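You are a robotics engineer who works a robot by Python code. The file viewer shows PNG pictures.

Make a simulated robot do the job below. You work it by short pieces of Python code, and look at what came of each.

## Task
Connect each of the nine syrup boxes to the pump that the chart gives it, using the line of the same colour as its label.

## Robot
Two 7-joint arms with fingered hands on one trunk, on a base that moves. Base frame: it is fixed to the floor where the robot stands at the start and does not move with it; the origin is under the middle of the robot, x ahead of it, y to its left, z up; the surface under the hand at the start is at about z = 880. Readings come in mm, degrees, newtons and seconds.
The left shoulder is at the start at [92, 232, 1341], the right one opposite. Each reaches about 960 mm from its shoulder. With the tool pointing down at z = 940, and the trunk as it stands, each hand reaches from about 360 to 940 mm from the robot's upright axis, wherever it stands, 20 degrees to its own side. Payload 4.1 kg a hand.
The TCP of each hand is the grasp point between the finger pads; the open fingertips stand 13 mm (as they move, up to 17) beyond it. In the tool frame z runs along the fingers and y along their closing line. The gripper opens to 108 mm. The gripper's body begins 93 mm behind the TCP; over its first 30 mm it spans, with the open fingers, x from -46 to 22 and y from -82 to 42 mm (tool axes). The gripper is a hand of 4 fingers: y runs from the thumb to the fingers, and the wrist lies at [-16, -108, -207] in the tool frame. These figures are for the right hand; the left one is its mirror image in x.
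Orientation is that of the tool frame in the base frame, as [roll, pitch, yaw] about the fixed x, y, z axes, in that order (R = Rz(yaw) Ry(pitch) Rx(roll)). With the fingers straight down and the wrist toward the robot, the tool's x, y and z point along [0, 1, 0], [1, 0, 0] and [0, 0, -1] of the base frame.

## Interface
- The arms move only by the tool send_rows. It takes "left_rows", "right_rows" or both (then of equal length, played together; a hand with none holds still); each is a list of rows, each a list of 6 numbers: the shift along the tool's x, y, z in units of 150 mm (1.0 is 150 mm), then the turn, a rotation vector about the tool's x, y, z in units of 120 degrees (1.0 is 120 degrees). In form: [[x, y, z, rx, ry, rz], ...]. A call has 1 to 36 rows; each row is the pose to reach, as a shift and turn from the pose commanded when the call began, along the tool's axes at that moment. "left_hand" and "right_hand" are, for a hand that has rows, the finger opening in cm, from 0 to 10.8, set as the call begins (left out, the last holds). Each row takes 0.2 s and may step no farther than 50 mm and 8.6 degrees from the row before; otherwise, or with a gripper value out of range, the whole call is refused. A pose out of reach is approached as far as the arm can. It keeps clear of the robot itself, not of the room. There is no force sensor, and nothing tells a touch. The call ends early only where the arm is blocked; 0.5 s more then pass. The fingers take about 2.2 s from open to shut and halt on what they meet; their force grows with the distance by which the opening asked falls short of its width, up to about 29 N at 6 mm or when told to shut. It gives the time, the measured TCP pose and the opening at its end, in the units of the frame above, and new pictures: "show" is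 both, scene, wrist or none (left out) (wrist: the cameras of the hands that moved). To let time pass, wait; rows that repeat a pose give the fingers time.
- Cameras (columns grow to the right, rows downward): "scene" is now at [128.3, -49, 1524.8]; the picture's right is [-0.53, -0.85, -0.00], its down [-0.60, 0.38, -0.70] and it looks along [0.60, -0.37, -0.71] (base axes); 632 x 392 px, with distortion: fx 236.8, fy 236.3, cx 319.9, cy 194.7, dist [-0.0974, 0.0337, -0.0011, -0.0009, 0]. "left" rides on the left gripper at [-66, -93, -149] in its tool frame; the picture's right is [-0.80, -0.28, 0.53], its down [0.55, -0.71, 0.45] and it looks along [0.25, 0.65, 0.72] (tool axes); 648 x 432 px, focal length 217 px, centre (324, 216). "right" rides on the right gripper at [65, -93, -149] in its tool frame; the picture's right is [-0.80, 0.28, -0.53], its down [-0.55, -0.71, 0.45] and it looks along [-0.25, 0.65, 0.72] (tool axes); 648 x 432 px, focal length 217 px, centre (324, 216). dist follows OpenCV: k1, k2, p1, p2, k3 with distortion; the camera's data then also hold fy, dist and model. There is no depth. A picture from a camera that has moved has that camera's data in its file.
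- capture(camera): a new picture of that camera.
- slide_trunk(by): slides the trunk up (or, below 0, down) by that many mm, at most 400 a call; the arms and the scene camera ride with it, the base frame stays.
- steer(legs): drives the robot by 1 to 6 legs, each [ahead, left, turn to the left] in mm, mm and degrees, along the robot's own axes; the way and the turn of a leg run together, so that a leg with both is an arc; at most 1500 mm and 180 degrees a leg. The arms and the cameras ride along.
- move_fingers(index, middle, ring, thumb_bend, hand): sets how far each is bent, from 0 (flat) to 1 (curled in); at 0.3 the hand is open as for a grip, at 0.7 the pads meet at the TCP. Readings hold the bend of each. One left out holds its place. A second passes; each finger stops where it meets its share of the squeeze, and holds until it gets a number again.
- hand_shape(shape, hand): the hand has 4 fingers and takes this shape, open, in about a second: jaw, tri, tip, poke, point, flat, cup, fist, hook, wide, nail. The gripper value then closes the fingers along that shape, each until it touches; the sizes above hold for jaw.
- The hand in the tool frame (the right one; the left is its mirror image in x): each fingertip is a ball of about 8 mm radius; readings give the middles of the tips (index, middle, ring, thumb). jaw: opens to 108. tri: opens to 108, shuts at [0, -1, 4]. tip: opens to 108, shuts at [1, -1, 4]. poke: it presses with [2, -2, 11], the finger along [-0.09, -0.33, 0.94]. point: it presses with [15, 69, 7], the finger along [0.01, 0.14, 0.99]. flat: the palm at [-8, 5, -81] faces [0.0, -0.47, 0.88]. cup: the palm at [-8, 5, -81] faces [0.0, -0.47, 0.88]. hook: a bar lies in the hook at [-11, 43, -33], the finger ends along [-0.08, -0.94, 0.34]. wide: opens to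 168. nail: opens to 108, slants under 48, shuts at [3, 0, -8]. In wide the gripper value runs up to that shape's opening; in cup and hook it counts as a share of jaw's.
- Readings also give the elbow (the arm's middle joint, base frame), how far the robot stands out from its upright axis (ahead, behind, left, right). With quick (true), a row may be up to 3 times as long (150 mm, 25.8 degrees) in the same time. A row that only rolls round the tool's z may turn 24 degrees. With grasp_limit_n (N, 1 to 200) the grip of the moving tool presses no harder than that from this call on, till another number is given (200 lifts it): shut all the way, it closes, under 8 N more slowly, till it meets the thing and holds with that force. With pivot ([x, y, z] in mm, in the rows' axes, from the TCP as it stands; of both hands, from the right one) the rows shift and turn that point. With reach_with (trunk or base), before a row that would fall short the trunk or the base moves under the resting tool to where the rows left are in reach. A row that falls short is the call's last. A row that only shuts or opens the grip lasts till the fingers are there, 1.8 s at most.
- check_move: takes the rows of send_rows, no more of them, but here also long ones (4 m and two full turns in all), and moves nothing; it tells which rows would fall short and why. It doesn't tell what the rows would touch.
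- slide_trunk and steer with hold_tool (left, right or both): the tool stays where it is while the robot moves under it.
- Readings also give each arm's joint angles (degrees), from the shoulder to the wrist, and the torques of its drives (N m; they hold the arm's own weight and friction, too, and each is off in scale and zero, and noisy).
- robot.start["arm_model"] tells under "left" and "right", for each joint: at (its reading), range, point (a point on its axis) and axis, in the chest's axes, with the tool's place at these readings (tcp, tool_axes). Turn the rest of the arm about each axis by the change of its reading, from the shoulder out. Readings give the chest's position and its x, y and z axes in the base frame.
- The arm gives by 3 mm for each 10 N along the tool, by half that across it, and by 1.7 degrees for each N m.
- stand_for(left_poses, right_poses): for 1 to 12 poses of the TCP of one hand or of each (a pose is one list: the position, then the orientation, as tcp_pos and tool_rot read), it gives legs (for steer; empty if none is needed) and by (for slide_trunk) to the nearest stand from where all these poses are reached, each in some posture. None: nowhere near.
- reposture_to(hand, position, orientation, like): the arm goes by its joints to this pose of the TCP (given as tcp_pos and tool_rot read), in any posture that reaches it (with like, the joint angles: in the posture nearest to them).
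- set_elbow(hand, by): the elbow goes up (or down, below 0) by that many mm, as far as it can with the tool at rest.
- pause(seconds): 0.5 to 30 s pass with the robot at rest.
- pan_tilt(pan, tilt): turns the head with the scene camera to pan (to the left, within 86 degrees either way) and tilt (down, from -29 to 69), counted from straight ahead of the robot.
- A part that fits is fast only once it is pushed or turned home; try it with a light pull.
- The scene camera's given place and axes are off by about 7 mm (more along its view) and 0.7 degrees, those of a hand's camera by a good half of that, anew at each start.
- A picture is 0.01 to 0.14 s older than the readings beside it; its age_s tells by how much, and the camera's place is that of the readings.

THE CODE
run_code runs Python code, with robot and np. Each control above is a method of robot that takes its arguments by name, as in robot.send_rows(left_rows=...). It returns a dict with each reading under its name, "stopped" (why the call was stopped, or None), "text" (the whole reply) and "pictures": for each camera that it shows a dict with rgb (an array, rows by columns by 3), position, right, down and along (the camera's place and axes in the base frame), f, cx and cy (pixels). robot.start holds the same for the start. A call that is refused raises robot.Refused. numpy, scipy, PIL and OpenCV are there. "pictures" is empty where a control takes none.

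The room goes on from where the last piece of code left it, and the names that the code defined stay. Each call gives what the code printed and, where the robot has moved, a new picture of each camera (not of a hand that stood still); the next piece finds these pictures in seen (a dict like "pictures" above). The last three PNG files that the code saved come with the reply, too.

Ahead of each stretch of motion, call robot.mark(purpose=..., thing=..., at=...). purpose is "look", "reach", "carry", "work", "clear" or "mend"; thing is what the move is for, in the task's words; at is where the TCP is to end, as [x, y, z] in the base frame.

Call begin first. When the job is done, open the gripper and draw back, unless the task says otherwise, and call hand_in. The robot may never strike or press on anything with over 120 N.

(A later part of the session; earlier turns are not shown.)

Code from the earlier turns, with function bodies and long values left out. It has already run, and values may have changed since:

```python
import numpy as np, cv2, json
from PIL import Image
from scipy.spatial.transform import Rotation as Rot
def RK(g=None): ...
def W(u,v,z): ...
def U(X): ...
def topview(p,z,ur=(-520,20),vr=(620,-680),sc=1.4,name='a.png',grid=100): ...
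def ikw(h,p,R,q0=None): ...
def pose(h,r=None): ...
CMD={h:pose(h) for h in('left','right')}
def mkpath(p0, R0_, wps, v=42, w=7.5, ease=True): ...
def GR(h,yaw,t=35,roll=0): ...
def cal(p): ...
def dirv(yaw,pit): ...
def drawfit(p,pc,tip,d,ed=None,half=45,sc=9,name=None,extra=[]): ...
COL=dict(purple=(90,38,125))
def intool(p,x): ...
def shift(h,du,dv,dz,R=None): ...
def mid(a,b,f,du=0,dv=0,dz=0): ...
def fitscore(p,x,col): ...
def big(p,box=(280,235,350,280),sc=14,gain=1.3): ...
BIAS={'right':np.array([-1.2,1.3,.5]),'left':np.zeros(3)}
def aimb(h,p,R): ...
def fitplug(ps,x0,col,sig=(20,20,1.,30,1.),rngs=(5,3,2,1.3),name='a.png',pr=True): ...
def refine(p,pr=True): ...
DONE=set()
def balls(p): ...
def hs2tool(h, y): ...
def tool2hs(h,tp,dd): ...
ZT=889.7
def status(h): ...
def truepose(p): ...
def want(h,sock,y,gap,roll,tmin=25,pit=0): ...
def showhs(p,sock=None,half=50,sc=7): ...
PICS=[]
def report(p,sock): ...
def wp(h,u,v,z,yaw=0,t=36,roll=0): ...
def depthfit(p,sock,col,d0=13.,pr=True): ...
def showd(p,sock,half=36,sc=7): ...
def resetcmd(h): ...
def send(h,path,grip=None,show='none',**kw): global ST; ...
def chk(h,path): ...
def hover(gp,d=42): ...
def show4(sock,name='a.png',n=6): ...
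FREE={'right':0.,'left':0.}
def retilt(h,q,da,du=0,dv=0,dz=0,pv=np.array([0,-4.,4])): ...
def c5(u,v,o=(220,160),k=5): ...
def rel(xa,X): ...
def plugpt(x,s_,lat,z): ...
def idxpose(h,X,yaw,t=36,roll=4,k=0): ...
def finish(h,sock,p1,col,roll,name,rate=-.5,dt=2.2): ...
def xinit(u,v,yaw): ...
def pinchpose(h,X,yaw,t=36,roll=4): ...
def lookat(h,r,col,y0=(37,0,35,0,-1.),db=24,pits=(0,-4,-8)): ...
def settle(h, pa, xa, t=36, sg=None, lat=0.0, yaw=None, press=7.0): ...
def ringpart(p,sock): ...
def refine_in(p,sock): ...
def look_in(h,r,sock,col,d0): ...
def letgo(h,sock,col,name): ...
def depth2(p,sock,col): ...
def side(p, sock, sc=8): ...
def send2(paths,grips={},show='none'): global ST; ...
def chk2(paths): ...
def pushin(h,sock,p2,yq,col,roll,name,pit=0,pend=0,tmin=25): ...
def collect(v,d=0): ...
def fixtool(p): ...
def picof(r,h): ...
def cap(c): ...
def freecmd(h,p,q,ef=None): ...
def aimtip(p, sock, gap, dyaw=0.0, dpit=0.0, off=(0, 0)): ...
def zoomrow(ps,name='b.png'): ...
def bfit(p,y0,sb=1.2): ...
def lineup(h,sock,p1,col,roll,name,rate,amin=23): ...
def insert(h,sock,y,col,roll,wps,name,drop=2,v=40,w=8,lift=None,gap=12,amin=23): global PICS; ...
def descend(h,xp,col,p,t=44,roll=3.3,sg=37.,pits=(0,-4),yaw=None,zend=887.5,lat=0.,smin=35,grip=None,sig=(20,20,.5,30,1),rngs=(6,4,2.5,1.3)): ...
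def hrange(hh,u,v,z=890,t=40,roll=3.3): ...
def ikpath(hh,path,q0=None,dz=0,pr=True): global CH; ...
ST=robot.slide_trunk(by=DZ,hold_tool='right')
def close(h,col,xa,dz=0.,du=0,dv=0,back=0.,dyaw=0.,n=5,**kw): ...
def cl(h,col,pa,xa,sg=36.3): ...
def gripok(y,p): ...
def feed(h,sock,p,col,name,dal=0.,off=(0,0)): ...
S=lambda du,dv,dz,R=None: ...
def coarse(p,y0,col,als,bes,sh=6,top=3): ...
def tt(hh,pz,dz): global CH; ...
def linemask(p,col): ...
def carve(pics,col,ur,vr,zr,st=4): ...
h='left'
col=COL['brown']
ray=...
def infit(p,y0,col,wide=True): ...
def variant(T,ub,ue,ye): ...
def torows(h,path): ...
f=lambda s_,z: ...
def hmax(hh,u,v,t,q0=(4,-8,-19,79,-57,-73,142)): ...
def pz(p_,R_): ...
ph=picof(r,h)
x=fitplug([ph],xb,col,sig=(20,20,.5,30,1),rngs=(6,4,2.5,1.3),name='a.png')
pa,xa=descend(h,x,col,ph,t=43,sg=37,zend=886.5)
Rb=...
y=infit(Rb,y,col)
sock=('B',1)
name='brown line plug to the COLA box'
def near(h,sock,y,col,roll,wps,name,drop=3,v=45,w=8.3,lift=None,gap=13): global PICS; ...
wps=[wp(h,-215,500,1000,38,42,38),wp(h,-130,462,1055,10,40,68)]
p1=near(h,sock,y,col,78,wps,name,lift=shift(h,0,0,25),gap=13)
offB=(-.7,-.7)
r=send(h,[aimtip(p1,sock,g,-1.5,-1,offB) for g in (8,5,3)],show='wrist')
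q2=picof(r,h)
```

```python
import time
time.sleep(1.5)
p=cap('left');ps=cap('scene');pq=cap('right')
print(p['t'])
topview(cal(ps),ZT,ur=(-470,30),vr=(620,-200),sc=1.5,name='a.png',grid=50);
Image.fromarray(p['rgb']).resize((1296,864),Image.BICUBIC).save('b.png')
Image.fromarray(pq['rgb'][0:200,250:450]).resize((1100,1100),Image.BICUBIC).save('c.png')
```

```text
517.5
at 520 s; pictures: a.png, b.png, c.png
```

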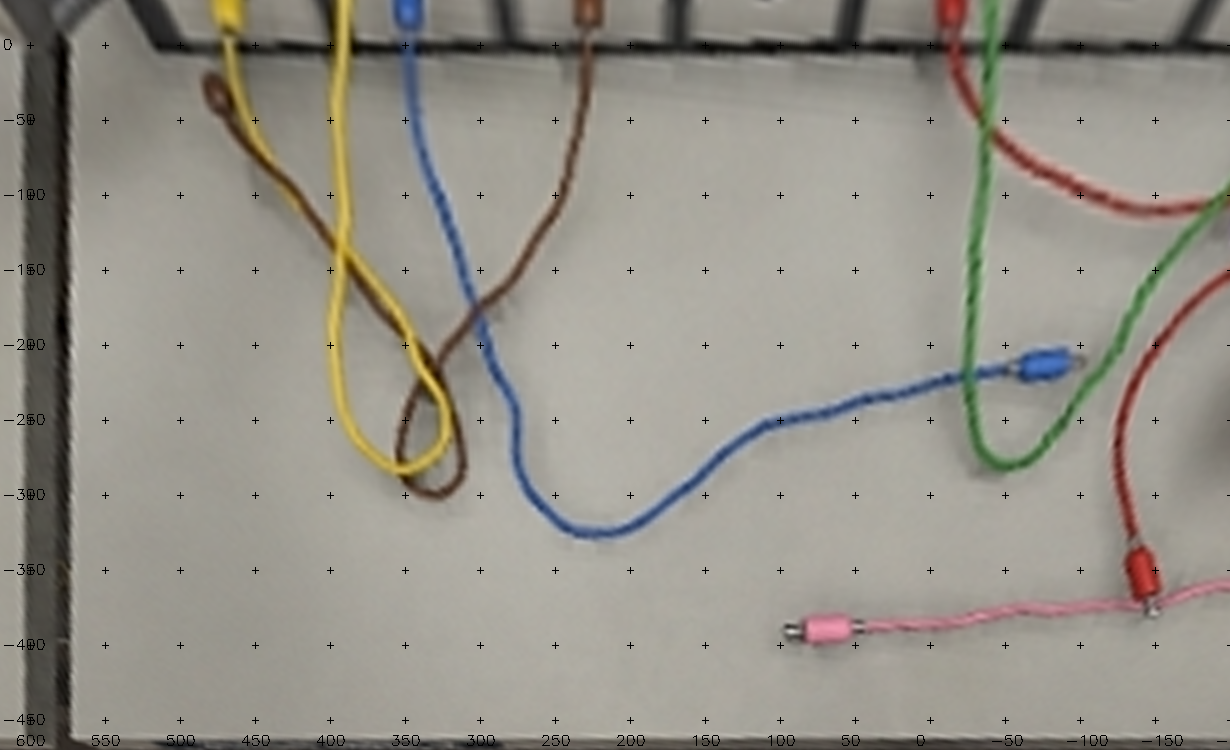

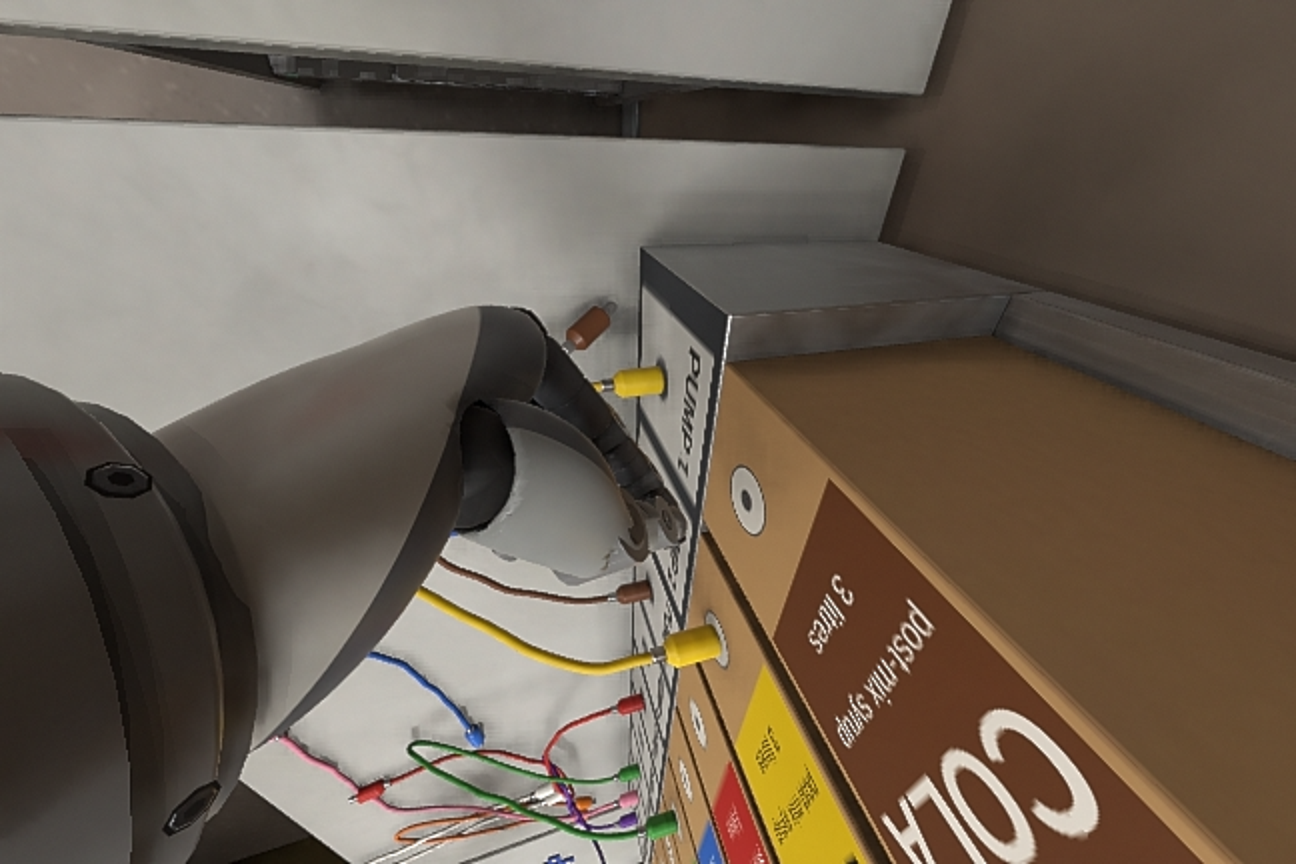

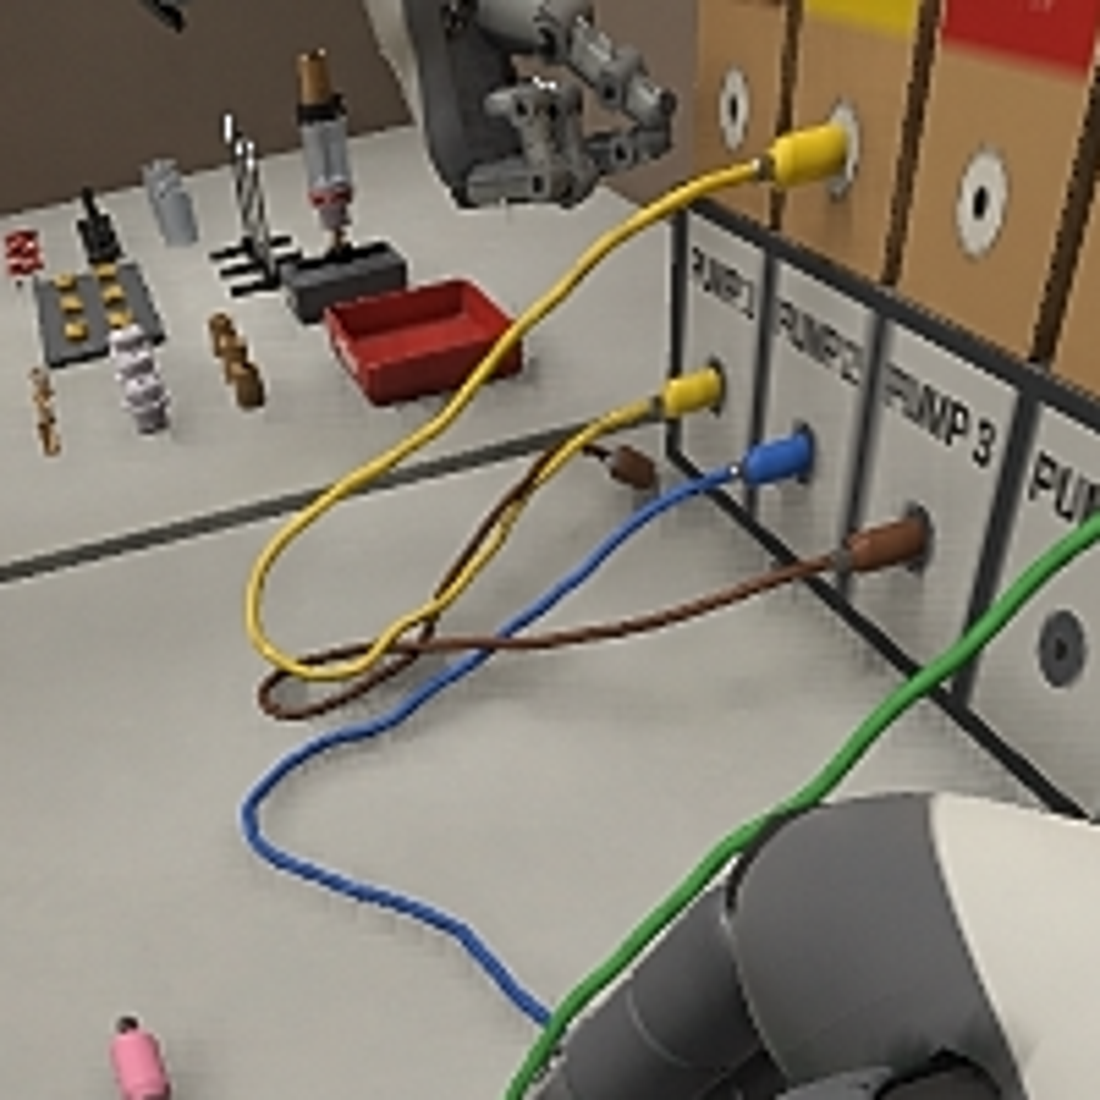

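```python
r=robot.pause(seconds=.5) if False else None
DONE.discard(('B',1));refine(p);refine(pq)
def tri2(obs):
    A=np.zeros((3,3));b=np.zeros(3)
    for q,uv in obs:
        o,d=ray(cal(q),*uv);M=np.eye(3)-np.outer(d,d);A+=M;b+=M@o
    return np.linalg.solve(A,b)
tp=U(tri2([(p,(306,152)),(pq,(250+655/5.5-.5,485/5.5-.5))]));nk=U(tri2([(p,(285.5,172)),(pq,(250+607/5.5-.5,452/5.5-.5))]));print(tp,nk)
d=tp-nk;x0=np.r_[tp,np.degrees(np.arctan2(d[1],d[0])),np.degrees(np.arcsin(d[2]/np.linalg.norm(d)))];print(x0,np.linalg.norm(d))
xl=fitplug([p,pq],x0,col,sig=(10,10,4,15,12),rngs=(4,2.5,1.5,1.3),name='a.png')
for cn,zr in(('brown',(882,960)),('yellow',(882,960))):
    pts=carve([pq,ps],COL[cn],(-220,-30),(330,480),zr,3)
    print(cn,[(u,pts[(pts[:,0]>=u)&(pts[:,0]<u+6)].mean(0)[1:].round().tolist()) for u in range(-220,-30,20) if ((pts[:,0]>=u)&(pts[:,0]<u+6)).any()])
```

```text
sockets B1 B3 v [-0.01, 1.49, -0.23, -0.14, 0.04, -0.04]
sockets P4 B1 B3 B4 B6 v [-0.16, 0.84, 0.37, -0.11, -0.07, 0.04]
[-21.  481.3 883.5] [-56.6 467.1 914.4]
[-21.  481.3 883.5  21.8 -38.9] 49.22089678531612
plug [-20.  481.3 884.1  24.7 -34.5] med 0.06 n 94
brown [(-220, [335.0, 896.0]), (-200, [348.0, 894.0]), (-180, [375.0, 907.0]), (-160, [382.0, 918.0]), (-140, [390.0, 930.0]), (-120, [419.0, 929.0]), (-100, [422.0, 936.0]), (-80, [432.0, 932.0]), (-60, [455.0, 916.0]), (-40, [465.0, 903.0])]
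yellow [(-220, [334.0, 896.0]), (-200, [350.0, 902.0]), (-180, [366.0, 914.0]), (-160, [380.0, 918.0]), (-120, [420.0, 929.0]), (-100, [437.0, 931.0]), (-80, [445.0, 937.0]), (-60, [406.0, 946.0]), (-40, [447.0, 940.0])]
at 520 s; pictures: a.png
```

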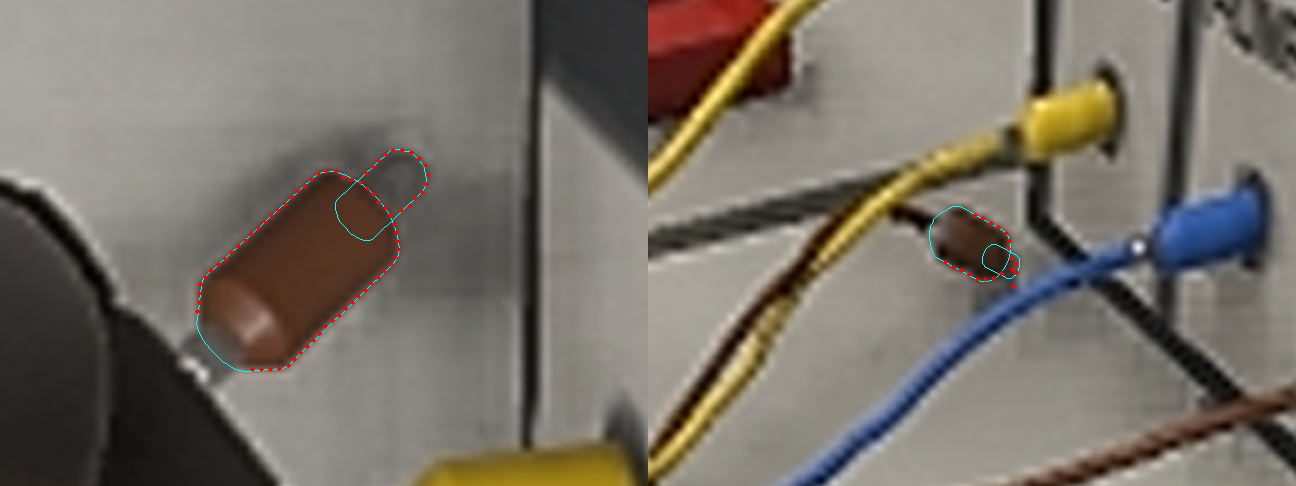

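```python
HM=[((0,-22,3),8),((-2,-29,-12),10),((-3,-36,-28),12),((-5,-48,-58),17),((-10,-56,-100),26),((0,22,4),8),((5,31,-14),9),((8,36,-35),10),((10,32,-60),12),((10,15,-90),16),
    ((-10,-4,-52),8),((-27,-8,-60),8),((-15,25,-45),11),((-35,25,-52),11),((-40,30,-75),12),((-12,-20,-120),36),((-14,-60,-160),42),((-16,-108,-207),50),((65,-93,-149),28)]
def hsph(h,pz_): m=np.array([-1 if h=='left' else 1,1,1]);return [(U(pz_[0]+pz_[1]@(np.array(c)*m)),r_) for c,r_ in HM]
YEL=np.array([(0,448,941,9),(-14,448,941,9),(-27,448,941,8),(-40,448,940,4),(-60,446,939,3),(-80,443,937,3),(-100,434,931,3),(-120,420,929,3),(-140,400,924,3),(-60,336,1055,3),(-100,341,1046,3),(-140,354,1016,3),(-180,360,985,3),(-220,368,960,3)],float)
def clear(h,pz_):
    out={'table':[],'rack':[],'yel':[]}
    for k,(c,r_) in enumerate(hsph(h,pz_)):
        out['table'].append((c[2]-881-r_,k));out['rack'].append((np.linalg.norm([min(c[0],0),max(c[1]-(510 if c[2]<1030 else 500),0),max(c[2]-1219,0)])-r_,k))
        out['yel'].append(((np.linalg.norm(YEL[:,:3]-c,axis=1)-YEL[:,3]).min()-r_,k))
    return {k:(round(min(v)[0]),min(v)[1]) for k,v in out.items()}
def grasp3(h,x,al,ro,s_=36,dep=2.5,lat=0.):
    Rk=RK()[1];R=Rk@Rot.from_euler('yz',[-x[4],x[3]],degrees=True).as_matrix()@Rk.T@GR(h,0,al,ro)
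    tp,dd=hs2tool(h,[al,0,s_,lat,dep]);return W(*x[:3])-R@tp,R
g=grasp3('left',xl,45,50);print(g[1].T@dirv(*xl[3:5]),hs2tool('left',[45,0,36,0,2.5]))
for al in(42,47):
    for ro in(30,40,50,60):
        g=grasp3('left',xl,al,ro);q,e,m=ikw('left',*g,list(ST['left_joint angles']));print(al,ro,clear('left',g),clear('left',hover(g,45)),np.round(q).astype(int),round(e),round(m))
```

```text
[-0.7 -0.   0.7] (array([-27.2,   0. ,  27.7]), array([-0.7,  0. ,  0.7]))
42 30 {'table': (5, 5), 'rack': (-28, 18), 'yel': (-9, 2)} {'table': (46, 5), 'rack': (-20, 18), 'yel': (11, 0)} [  73    5 -145    8  -26   70  -47] 124 2
42 40 {'table': (2, 5), 'rack': (-8, 18), 'yel': (-4, 2)} {'table': (40, 5), 'rack': (14, 18), 'yel': (17, 0)} [  71    7 -145    5  -24   67  -47] 5 2
42 50 {'table': (0, 5), 'rack': (22, 18), 'yel': (-1, 1)} {'table': (35, 5), 'rack': (47, 0), 'yel': (23, 0)} [ 67  15 -88  16 -77  64 -39] 0 14
42 60 {'table': (-1, 5), 'rack': (25, 0), 'yel': (3, 1)} {'table': (30, 5), 'rack': (51, 0), 'yel': (26, 0)} [ 64  21 -86  25 -72  59 -36] 0 23
47 30 {'table': (5, 5), 'rack': (-24, 18), 'yel': (-10, 2)} {'table': (45, 5), 'rack': (-6, 18), 'yel': (10, 0)} [ 70   2 -94   4 -89  70 -44] 45 2
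47 40 {'table': (2, 5), 'rack': (-8, 18), 'yel': (-5, 2)} {'table': (40, 5), 'rack': (17, 18), 'yel': (16, 0)} [ 69  12 -91  16 -87  66 -33] 0 14
47 50 {'table': (0, 5), 'rack': (21, 18), 'yel': (-1, 1)} {'table': (35, 5), 'rack': (49, 18), 'yel': (19, 0)} [ 67  18 -89  24 -82  61 -28] 0 22
47 60 {'table': (-1, 5), 'rack': (25, 0), 'yel': (2, 1)} {'table': (30, 5), 'rack': (53, 0), 'yel': (23, 0)} [ 65  22 -88  31 -77  56 -25] 0 29
at 520 s; pictures: none, as the robot has not moved
```

```python
g=grasp3('left',xl,47,60,s_=35.5);hv=hover(g,36)
path=mkpath(*CMD[h],[mid(CMD[h],aimb(h,*hv),.45,du=-32,dv=12),aimb(h,*hv)],v=30,w=6.5)
print([min(v[0] for v in clear(h,a).values()) for a in path])
if chk(h,path+[g]):
    robot.mark(purpose='mend',thing='dropped brown plug',at=list(map(float,g[0])))
    r=send(h,path,grip=2.7,show='wrist');ph=picof(r,h);refine(ph);pq=cap('right');refine(pq)
    x=fitplug([ph,pq],xl,col,sig=(10,10,4,15,12),rngs=(4,2.5,1.5,1.3),name='a.png');print(fitscore(ph,x,col),tool2hs(h,*intool(ph,x)),ph['tips'].tolist())
    Image.fromarray(ph['rgb']).resize((1296,864),Image.BICUBIC).save('b.png')
```

```text
[38, 52, 61, 50, 39, 33, 28, 22, 21]
10 every row is in reach
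l 9 rows err [-2.4 -3.2  0.7] open 27.7 q [  87   24 -148   57  -10   30  -40]
sockets  v 0
sockets P4 B1 B3 B4 B6 v [-0.3, -0.02, 0.71, -0.01, -0.06, 0.01]
plug [-20.6 483.3 883.5  25.3 -34. ] med 0.17 n 115
77.4599396520325 [ 46.4  -0.1  62.5   2.  -22. ] [[-0.5, 20.9, 4.3], [9.1, -3.9, -50.6], [27.0, -8.0, -60.1], [1.3, -22.3, 3.0]]
at 522 s; pictures: scene, left, a.png, b.png
```

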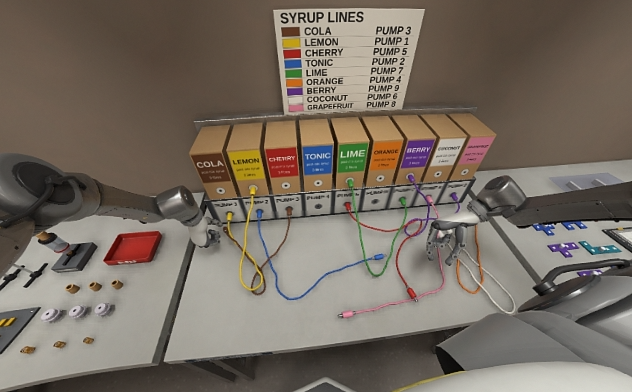

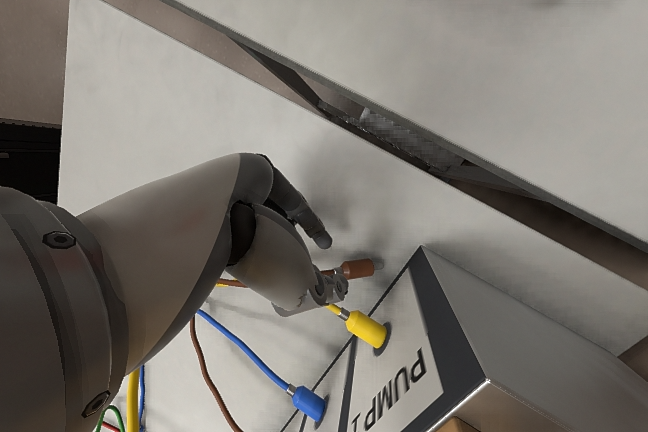

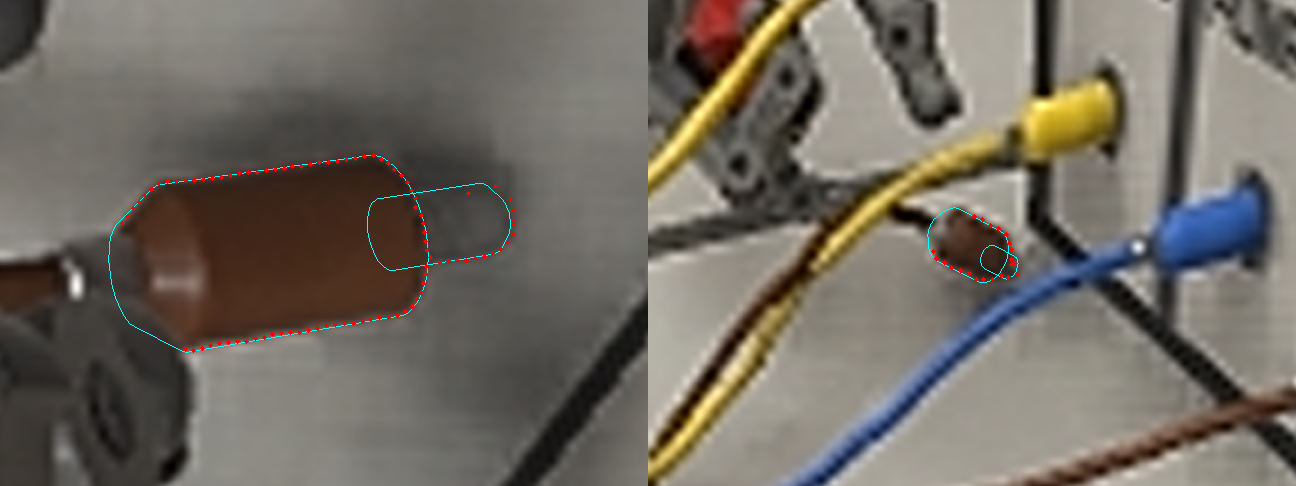

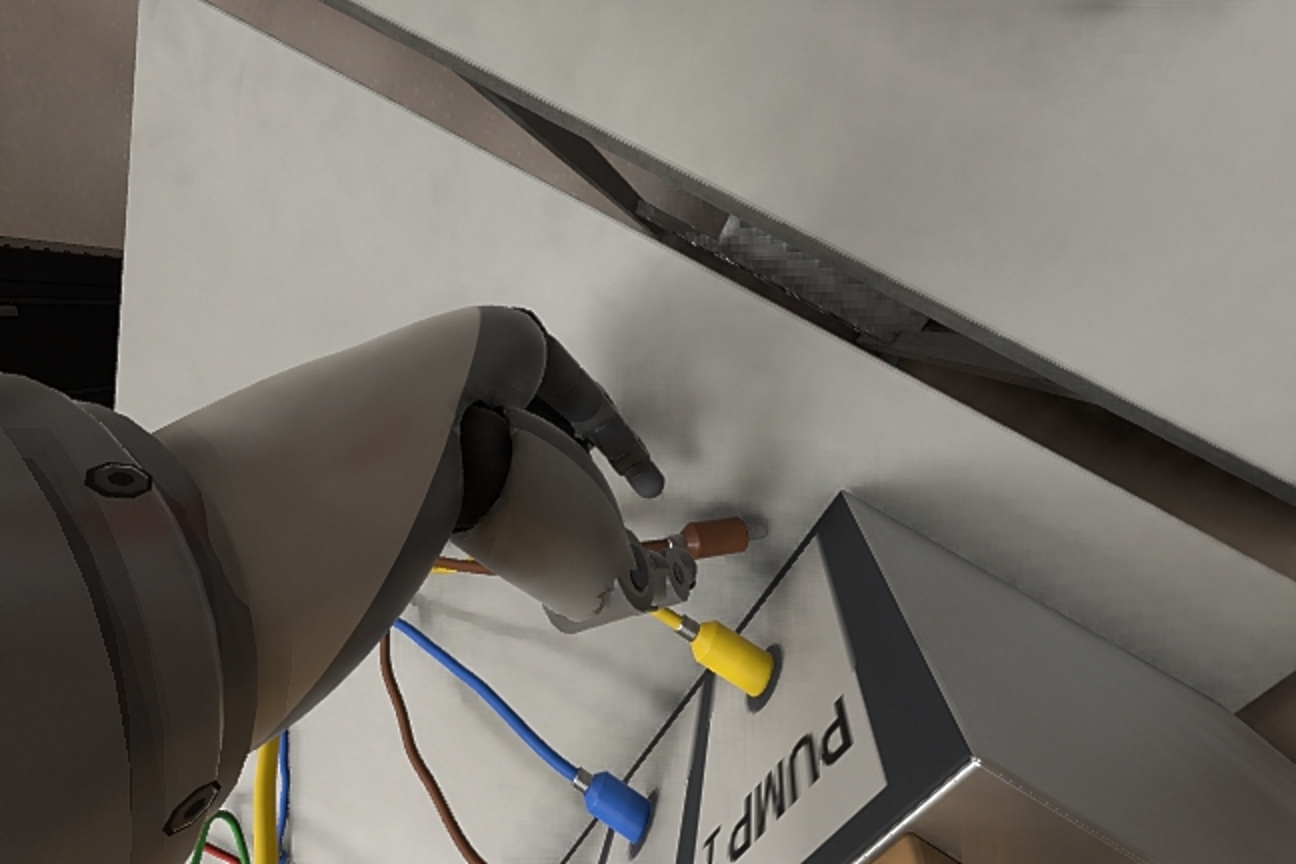

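```python
qq=dict(ph);refine_in(qq,('P',1));depthfit(qq,('P',1),COL['yellow']);print(qq.get('v'));im0=showd(qq,('P',1),half=40,sc=7)
ph['v']=qq['v'];x=fitplug([ph,pq],x,col,sig=(10,10,4,15,12),rngs=(2.5,1.5,1.3),name=None)
ef=(pose(h)[0]-CMD[h][0])@RK()[1]
g=grasp3('left',x,47,60,s_=35.5,dep=2.5,lat=-.5);gc=freecmd(h,ph,g,ef=ef)
yy=np.array([44,0,35.5,1,2.5]);e0=want('left',('B',1),yy,13,82);e1=want('left',('B',1),yy,-22,82)
path=mkpath(*CMD[h],[gc],v=12,w=5)
if chk(h,path+mkpath(*gc,[hover(gc,25),wp(h,-85,470,1010,8,35,75),e0,e1],v=45,w=8.3)):
    r=send(h,path,show='wrist');pa=picof(r,h);pa['v']=ph['v'];pq=cap('right');refine(pq)
    xa=fitplug([pa,pq],x,col,sig=(10,10,4,15,12),rngs=(4,2.5,1.5,1.3),name=None);pa['yy']=tool2hs(h,*intool(pa,xa));print(pa['yy'],pa['tips'].tolist());status(h)
    Image.fromarray(np.hstack([im0,drawfit(pa,cal(pa),W(*xa[:3]),dirv(*xa[3:]),half=40,sc=7,extra=balls(pa))])).save('a.png')
    Image.fromarray(pq['rgb'][45:115,335:405]).resize((840,840),Image.BICUBIC).save('b.png')
```

```text
depth ('P', 1) [13.6 -0.  -0.   0.1  0.7] sd 0.24 score 96
[-0.4  2.1 -1.1 -0.2 -0.   0.1]
plug [-20.8 485.  885.4  36.1 -30. ] med 0.24 n 104
17 every row is in reach
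l 6 rows err [-2.2 -3.3  1.6] open 28.4 q [  82   19 -145   49  -22   27  -18]
sockets P4 B1 B3 B4 B6 v [-0.36, -0.19, 0.77, -0.02, -0.06, -0.0]
plug [-18.4 482.1 885.1  35.6 -30.1] med 0.26 n 29
[47.8 -0.1 36.1 -0.2 -2.1] [[-0.2, 17.7, 2.3], [9.1, -3.9, -50.6], [27.0, -8.0, -60.1], [1.3, -22.3, 3.0]]
pinch [-47.5 465.5 902.6] [[-0.2, 17.7, 2.3], [9.1, -3.9, -50.6], [27.0, -8.0, -60.1], [1.3, -22.3, 3.0]] [33.12, 5.4, 3.28, -4.06, 0.9, -0.17, -0.22] t 524.2
at 524 s; pictures: scene, left, a.png, b.png
```

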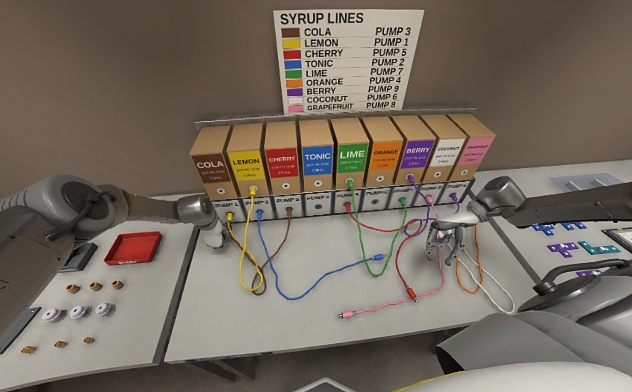

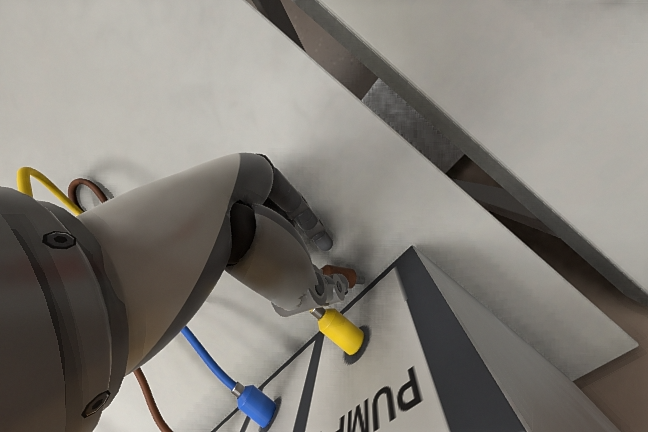

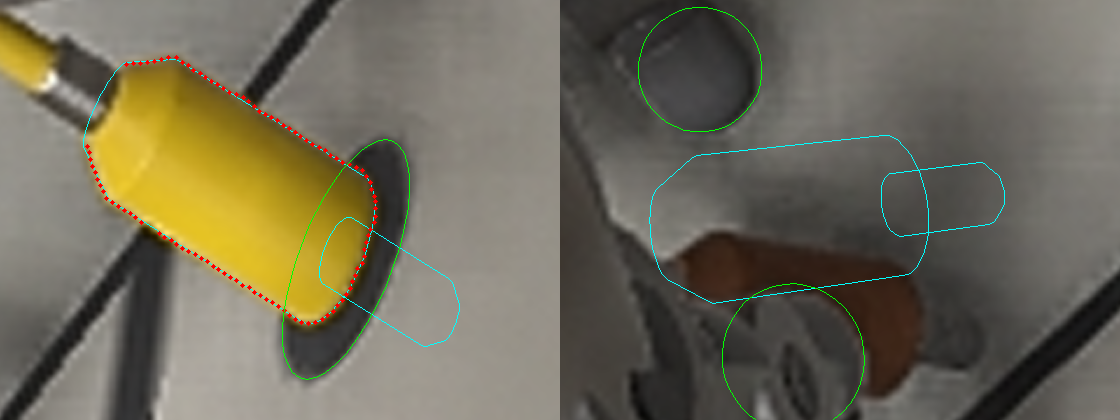

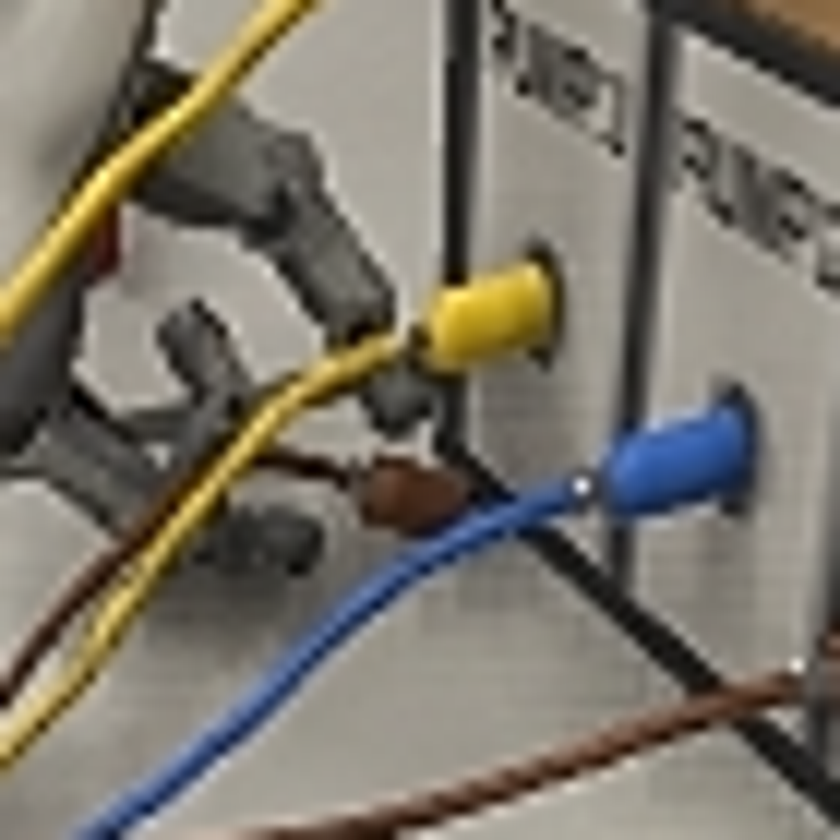

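```python
pa=cap('left');qq=dict(pa);refine_in(qq,('P',1));print(qq['v']);pa['v']=qq['v']
qq2=dict(pa);refine_in(qq2,('P',2));print(qq2['v'])
ps=cap('scene')
tp=U(tri2([(pa,(362.5,281)),(pq,(335+490/12-.5,510/12-.5))]));nk=U(tri2([(pa,(319,270)),(pq,(335+355/12-.5,480/12-.5))]));print(tp,nk)
d=tp-nk;x0=np.r_[tp,np.degrees(np.arctan2(d[1],d[0])),np.degrees(np.arcsin(d[2]/np.linalg.norm(d)))];print(x0,np.linalg.norm(d))
xl=fitplug([pa,pq],x0,col,sig=(10,10,4,15,12),rngs=(3,2.5,1.5,1.3),name='a.png');print(tool2hs(h,*intool(pa,xl)))
Image.fromarray(big(pa,(270,200,390,330),8,1.6)).save('b.png')
Image.fromarray(ps['rgb'][195:305,190:300]).resize((990,990),Image.BICUBIC).save('c.png')
```

```text
[-1.   0.9 -0.4 -0.1 -0.1  0. ]
[-0.7  0.6 -0.7 -0.1 -0.1  0. ]
[-23.1 498.2 992. ] [ -51.5  502.2 1009. ]
[-23.1 498.2 992.   -8.  -30.7] 33.32969644251352
plug [-27.5 505.1 995.5 -13.4 -38. ] med 0.35 n 22
[ 88.6  -3.6 -54.5 -78.5  42.1]
at 524 s; pictures: a.png, b.png, c.png
```

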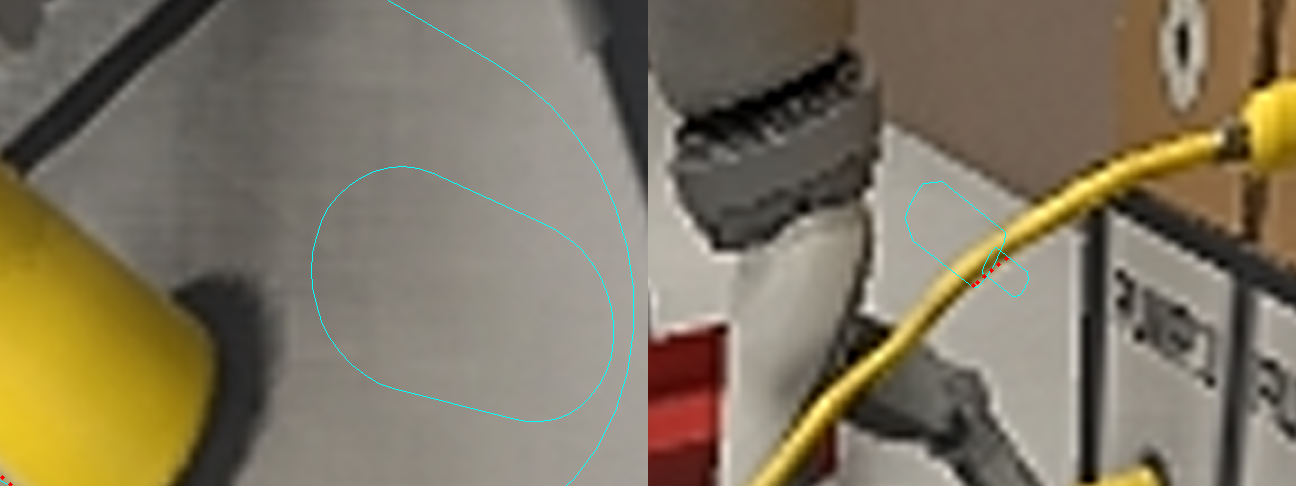

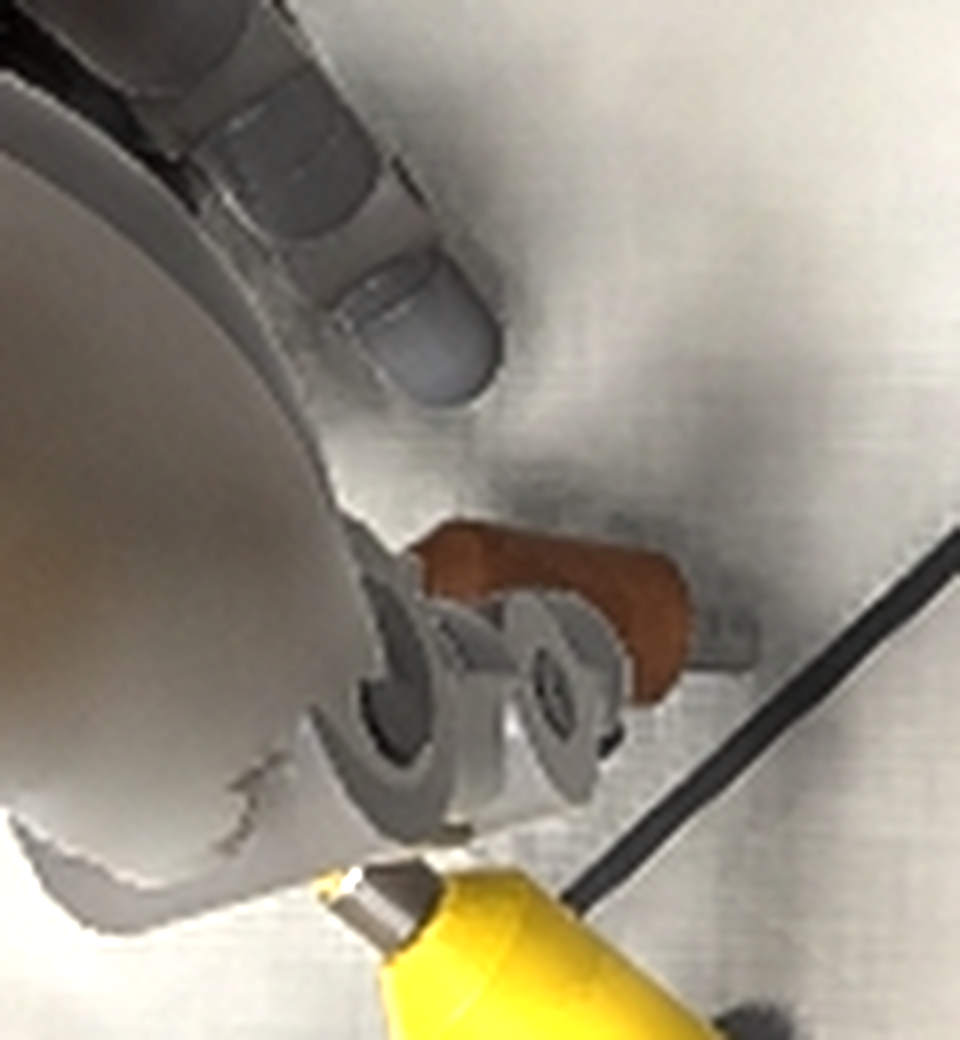

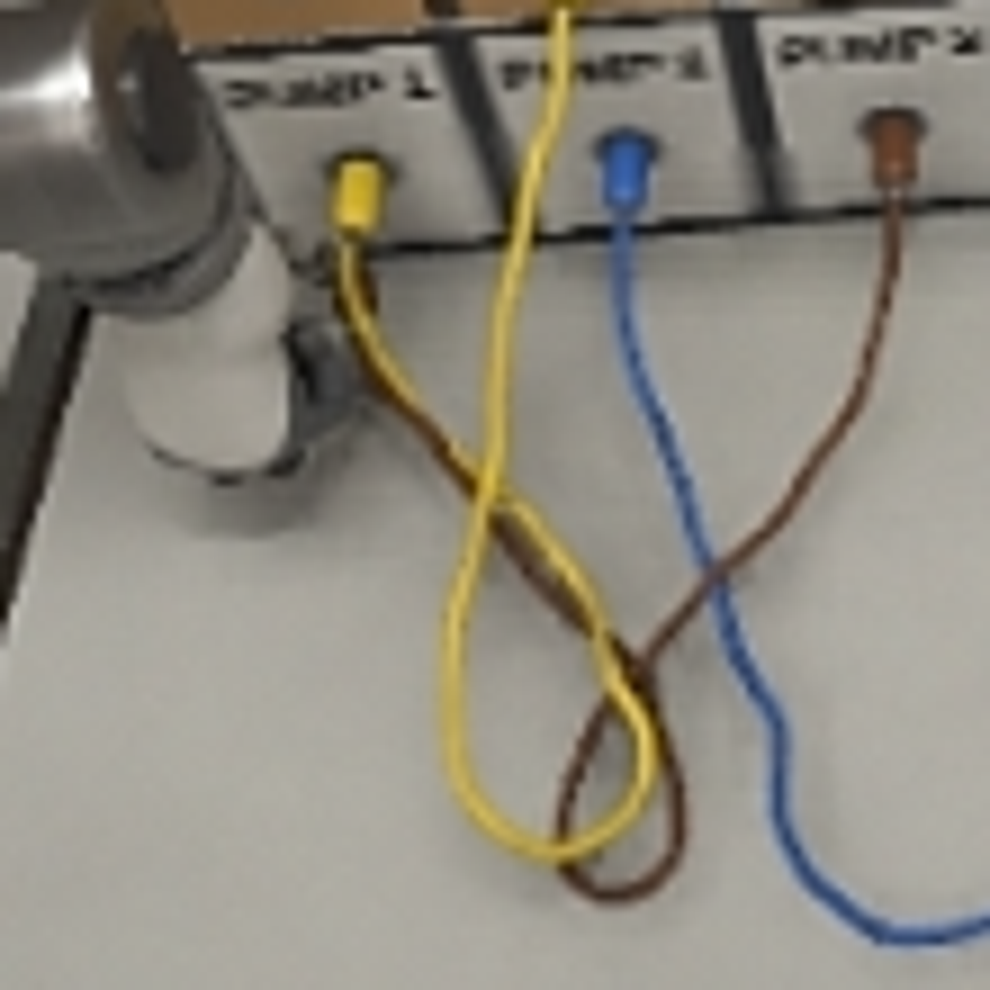

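```python
tp=U(tri2([(pa,(364.5,280)),(pq,(335+490/12-.5,45+510/12-.5))]));nk=U(tri2([(pa,(321,270)),(pq,(335+360/12-.5,45+482/12-.5))]));print(tp,nk)
d=tp-nk;x0=np.r_[tp,np.degrees(np.arctan2(d[1],d[0])),np.degrees(np.arcsin(d[2]/np.linalg.norm(d)))];print(x0,np.linalg.norm(d))
xl=fitplug([pa,pq],x0,col,sig=(10,10,4,15,12),rngs=(3,2.5,1.5,1.3),name='a.png');print(tool2hs(h,*intool(pa,xl)))
t,R=truepose(pa);print([U(t+R@np.array(a)) for a in pa['tips']])
```

```text
[ -6.2 465.7 886.6] [-47.6 456.  906.5]
[ -6.2 465.7 886.6  13.3 -25.1] 46.921739506322126
plug [ -7.8 464.5 884.5  16.4 -29.2] med 0.09 n 89
[ 62.6  -8.   40.1  -5.4 -11.4]
[array([-58.7, 469.4, 891.2]), array([-85.2, 467.5, 942.6]), array([-93.9, 451.4, 952.2]), array([-32.7, 461.7, 920.6])]
at 524 s; pictures: a.png
```

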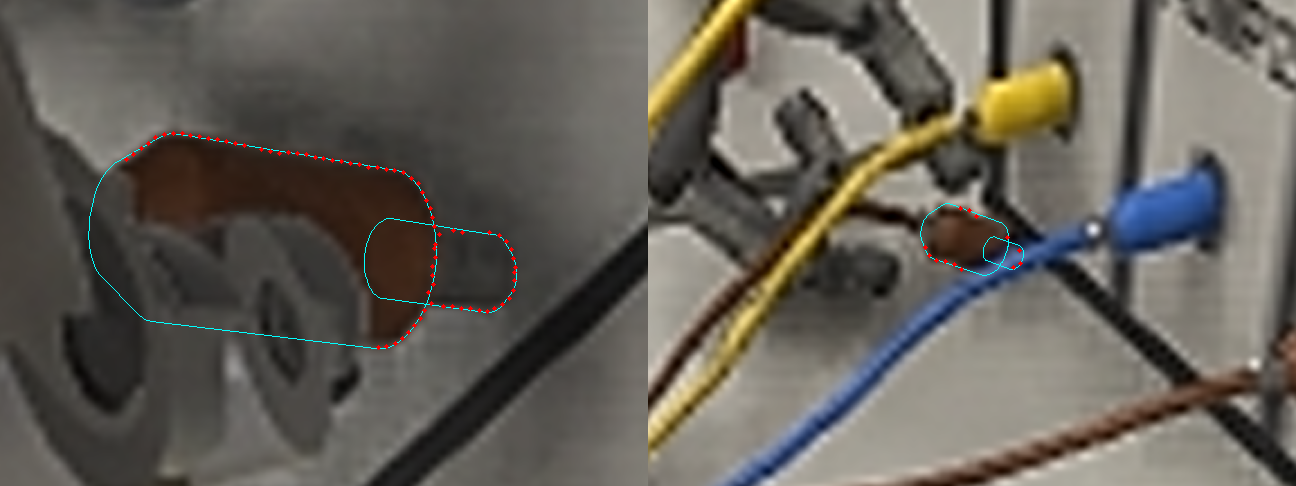

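```python
t,R=truepose(pa);tgt=W(*xl[:3])-dirv(*xl[3:5])*56
mid_=t+R@np.array([0,-.6,1.0]);dsh=(tgt-mid_)@RK()[1];print(dsh)
q1=shift(h,dsh[0]*.75,dsh[1]*.1,dsh[2]*.8);q2_=shift(h,dsh[0],dsh[1]*.55,dsh[2]);q3=shift(h,*dsh)
print(clear(h,(t+RK()[1]@dsh,R)))
robot.mark(purpose='mend',thing='dropped brown plug, by its line',at=list(map(float,q3[0])))
r=send(h,[mid(CMD[h],q1,.5),q1,q2_,q3],grip=2.1,show='wrist');pb=picof(r,h);pb['v']=pa['v'];status(h);pq=cap('right');refine(pq)
t,R=truepose(pb);print([U(t+R@np.array(a)) for a in pb['tips']])
Image.fromarray(np.hstack([big(pb,(280,210,385,315),8,1.6),np.array(Image.fromarray(pq['rgb'][45:115,335:405]).resize((840,840),Image.BICUBIC))])).save('a.png')
```

```text
[ -6.8 -16.1   6. ]
{'table': (4, 5), 'rack': (31, 0), 'yel': (-7, 1)}
l 4 rows err [-2.1 -1.4 -0.8] open 21.2 q [  83   20 -140   52  -32   27  -11]
pinch [-54.3 451.3 906.2] [[-1.4, 17.8, 4.4], [8.8, -4.2, -50.4], [27.0, -8.0, -60.1], [-0.7, -16.5, 2.7]] [38.55, 4.94, 5.15, -3.79, 1.15, -0.84, -0.36] t 525.8
sockets P4 B1 B3 B4 B6 v [-0.34, -0.04, 0.63, -0.01, -0.06, -0.0]
[array([-64.9, 455.8, 891.7]), array([-92.9, 453.5, 944.7]), array([-102. ,  437.2,  954.2]), array([-44.2, 450.3, 918.6])]
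at 526 s; pictures: scene, left, a.png
```

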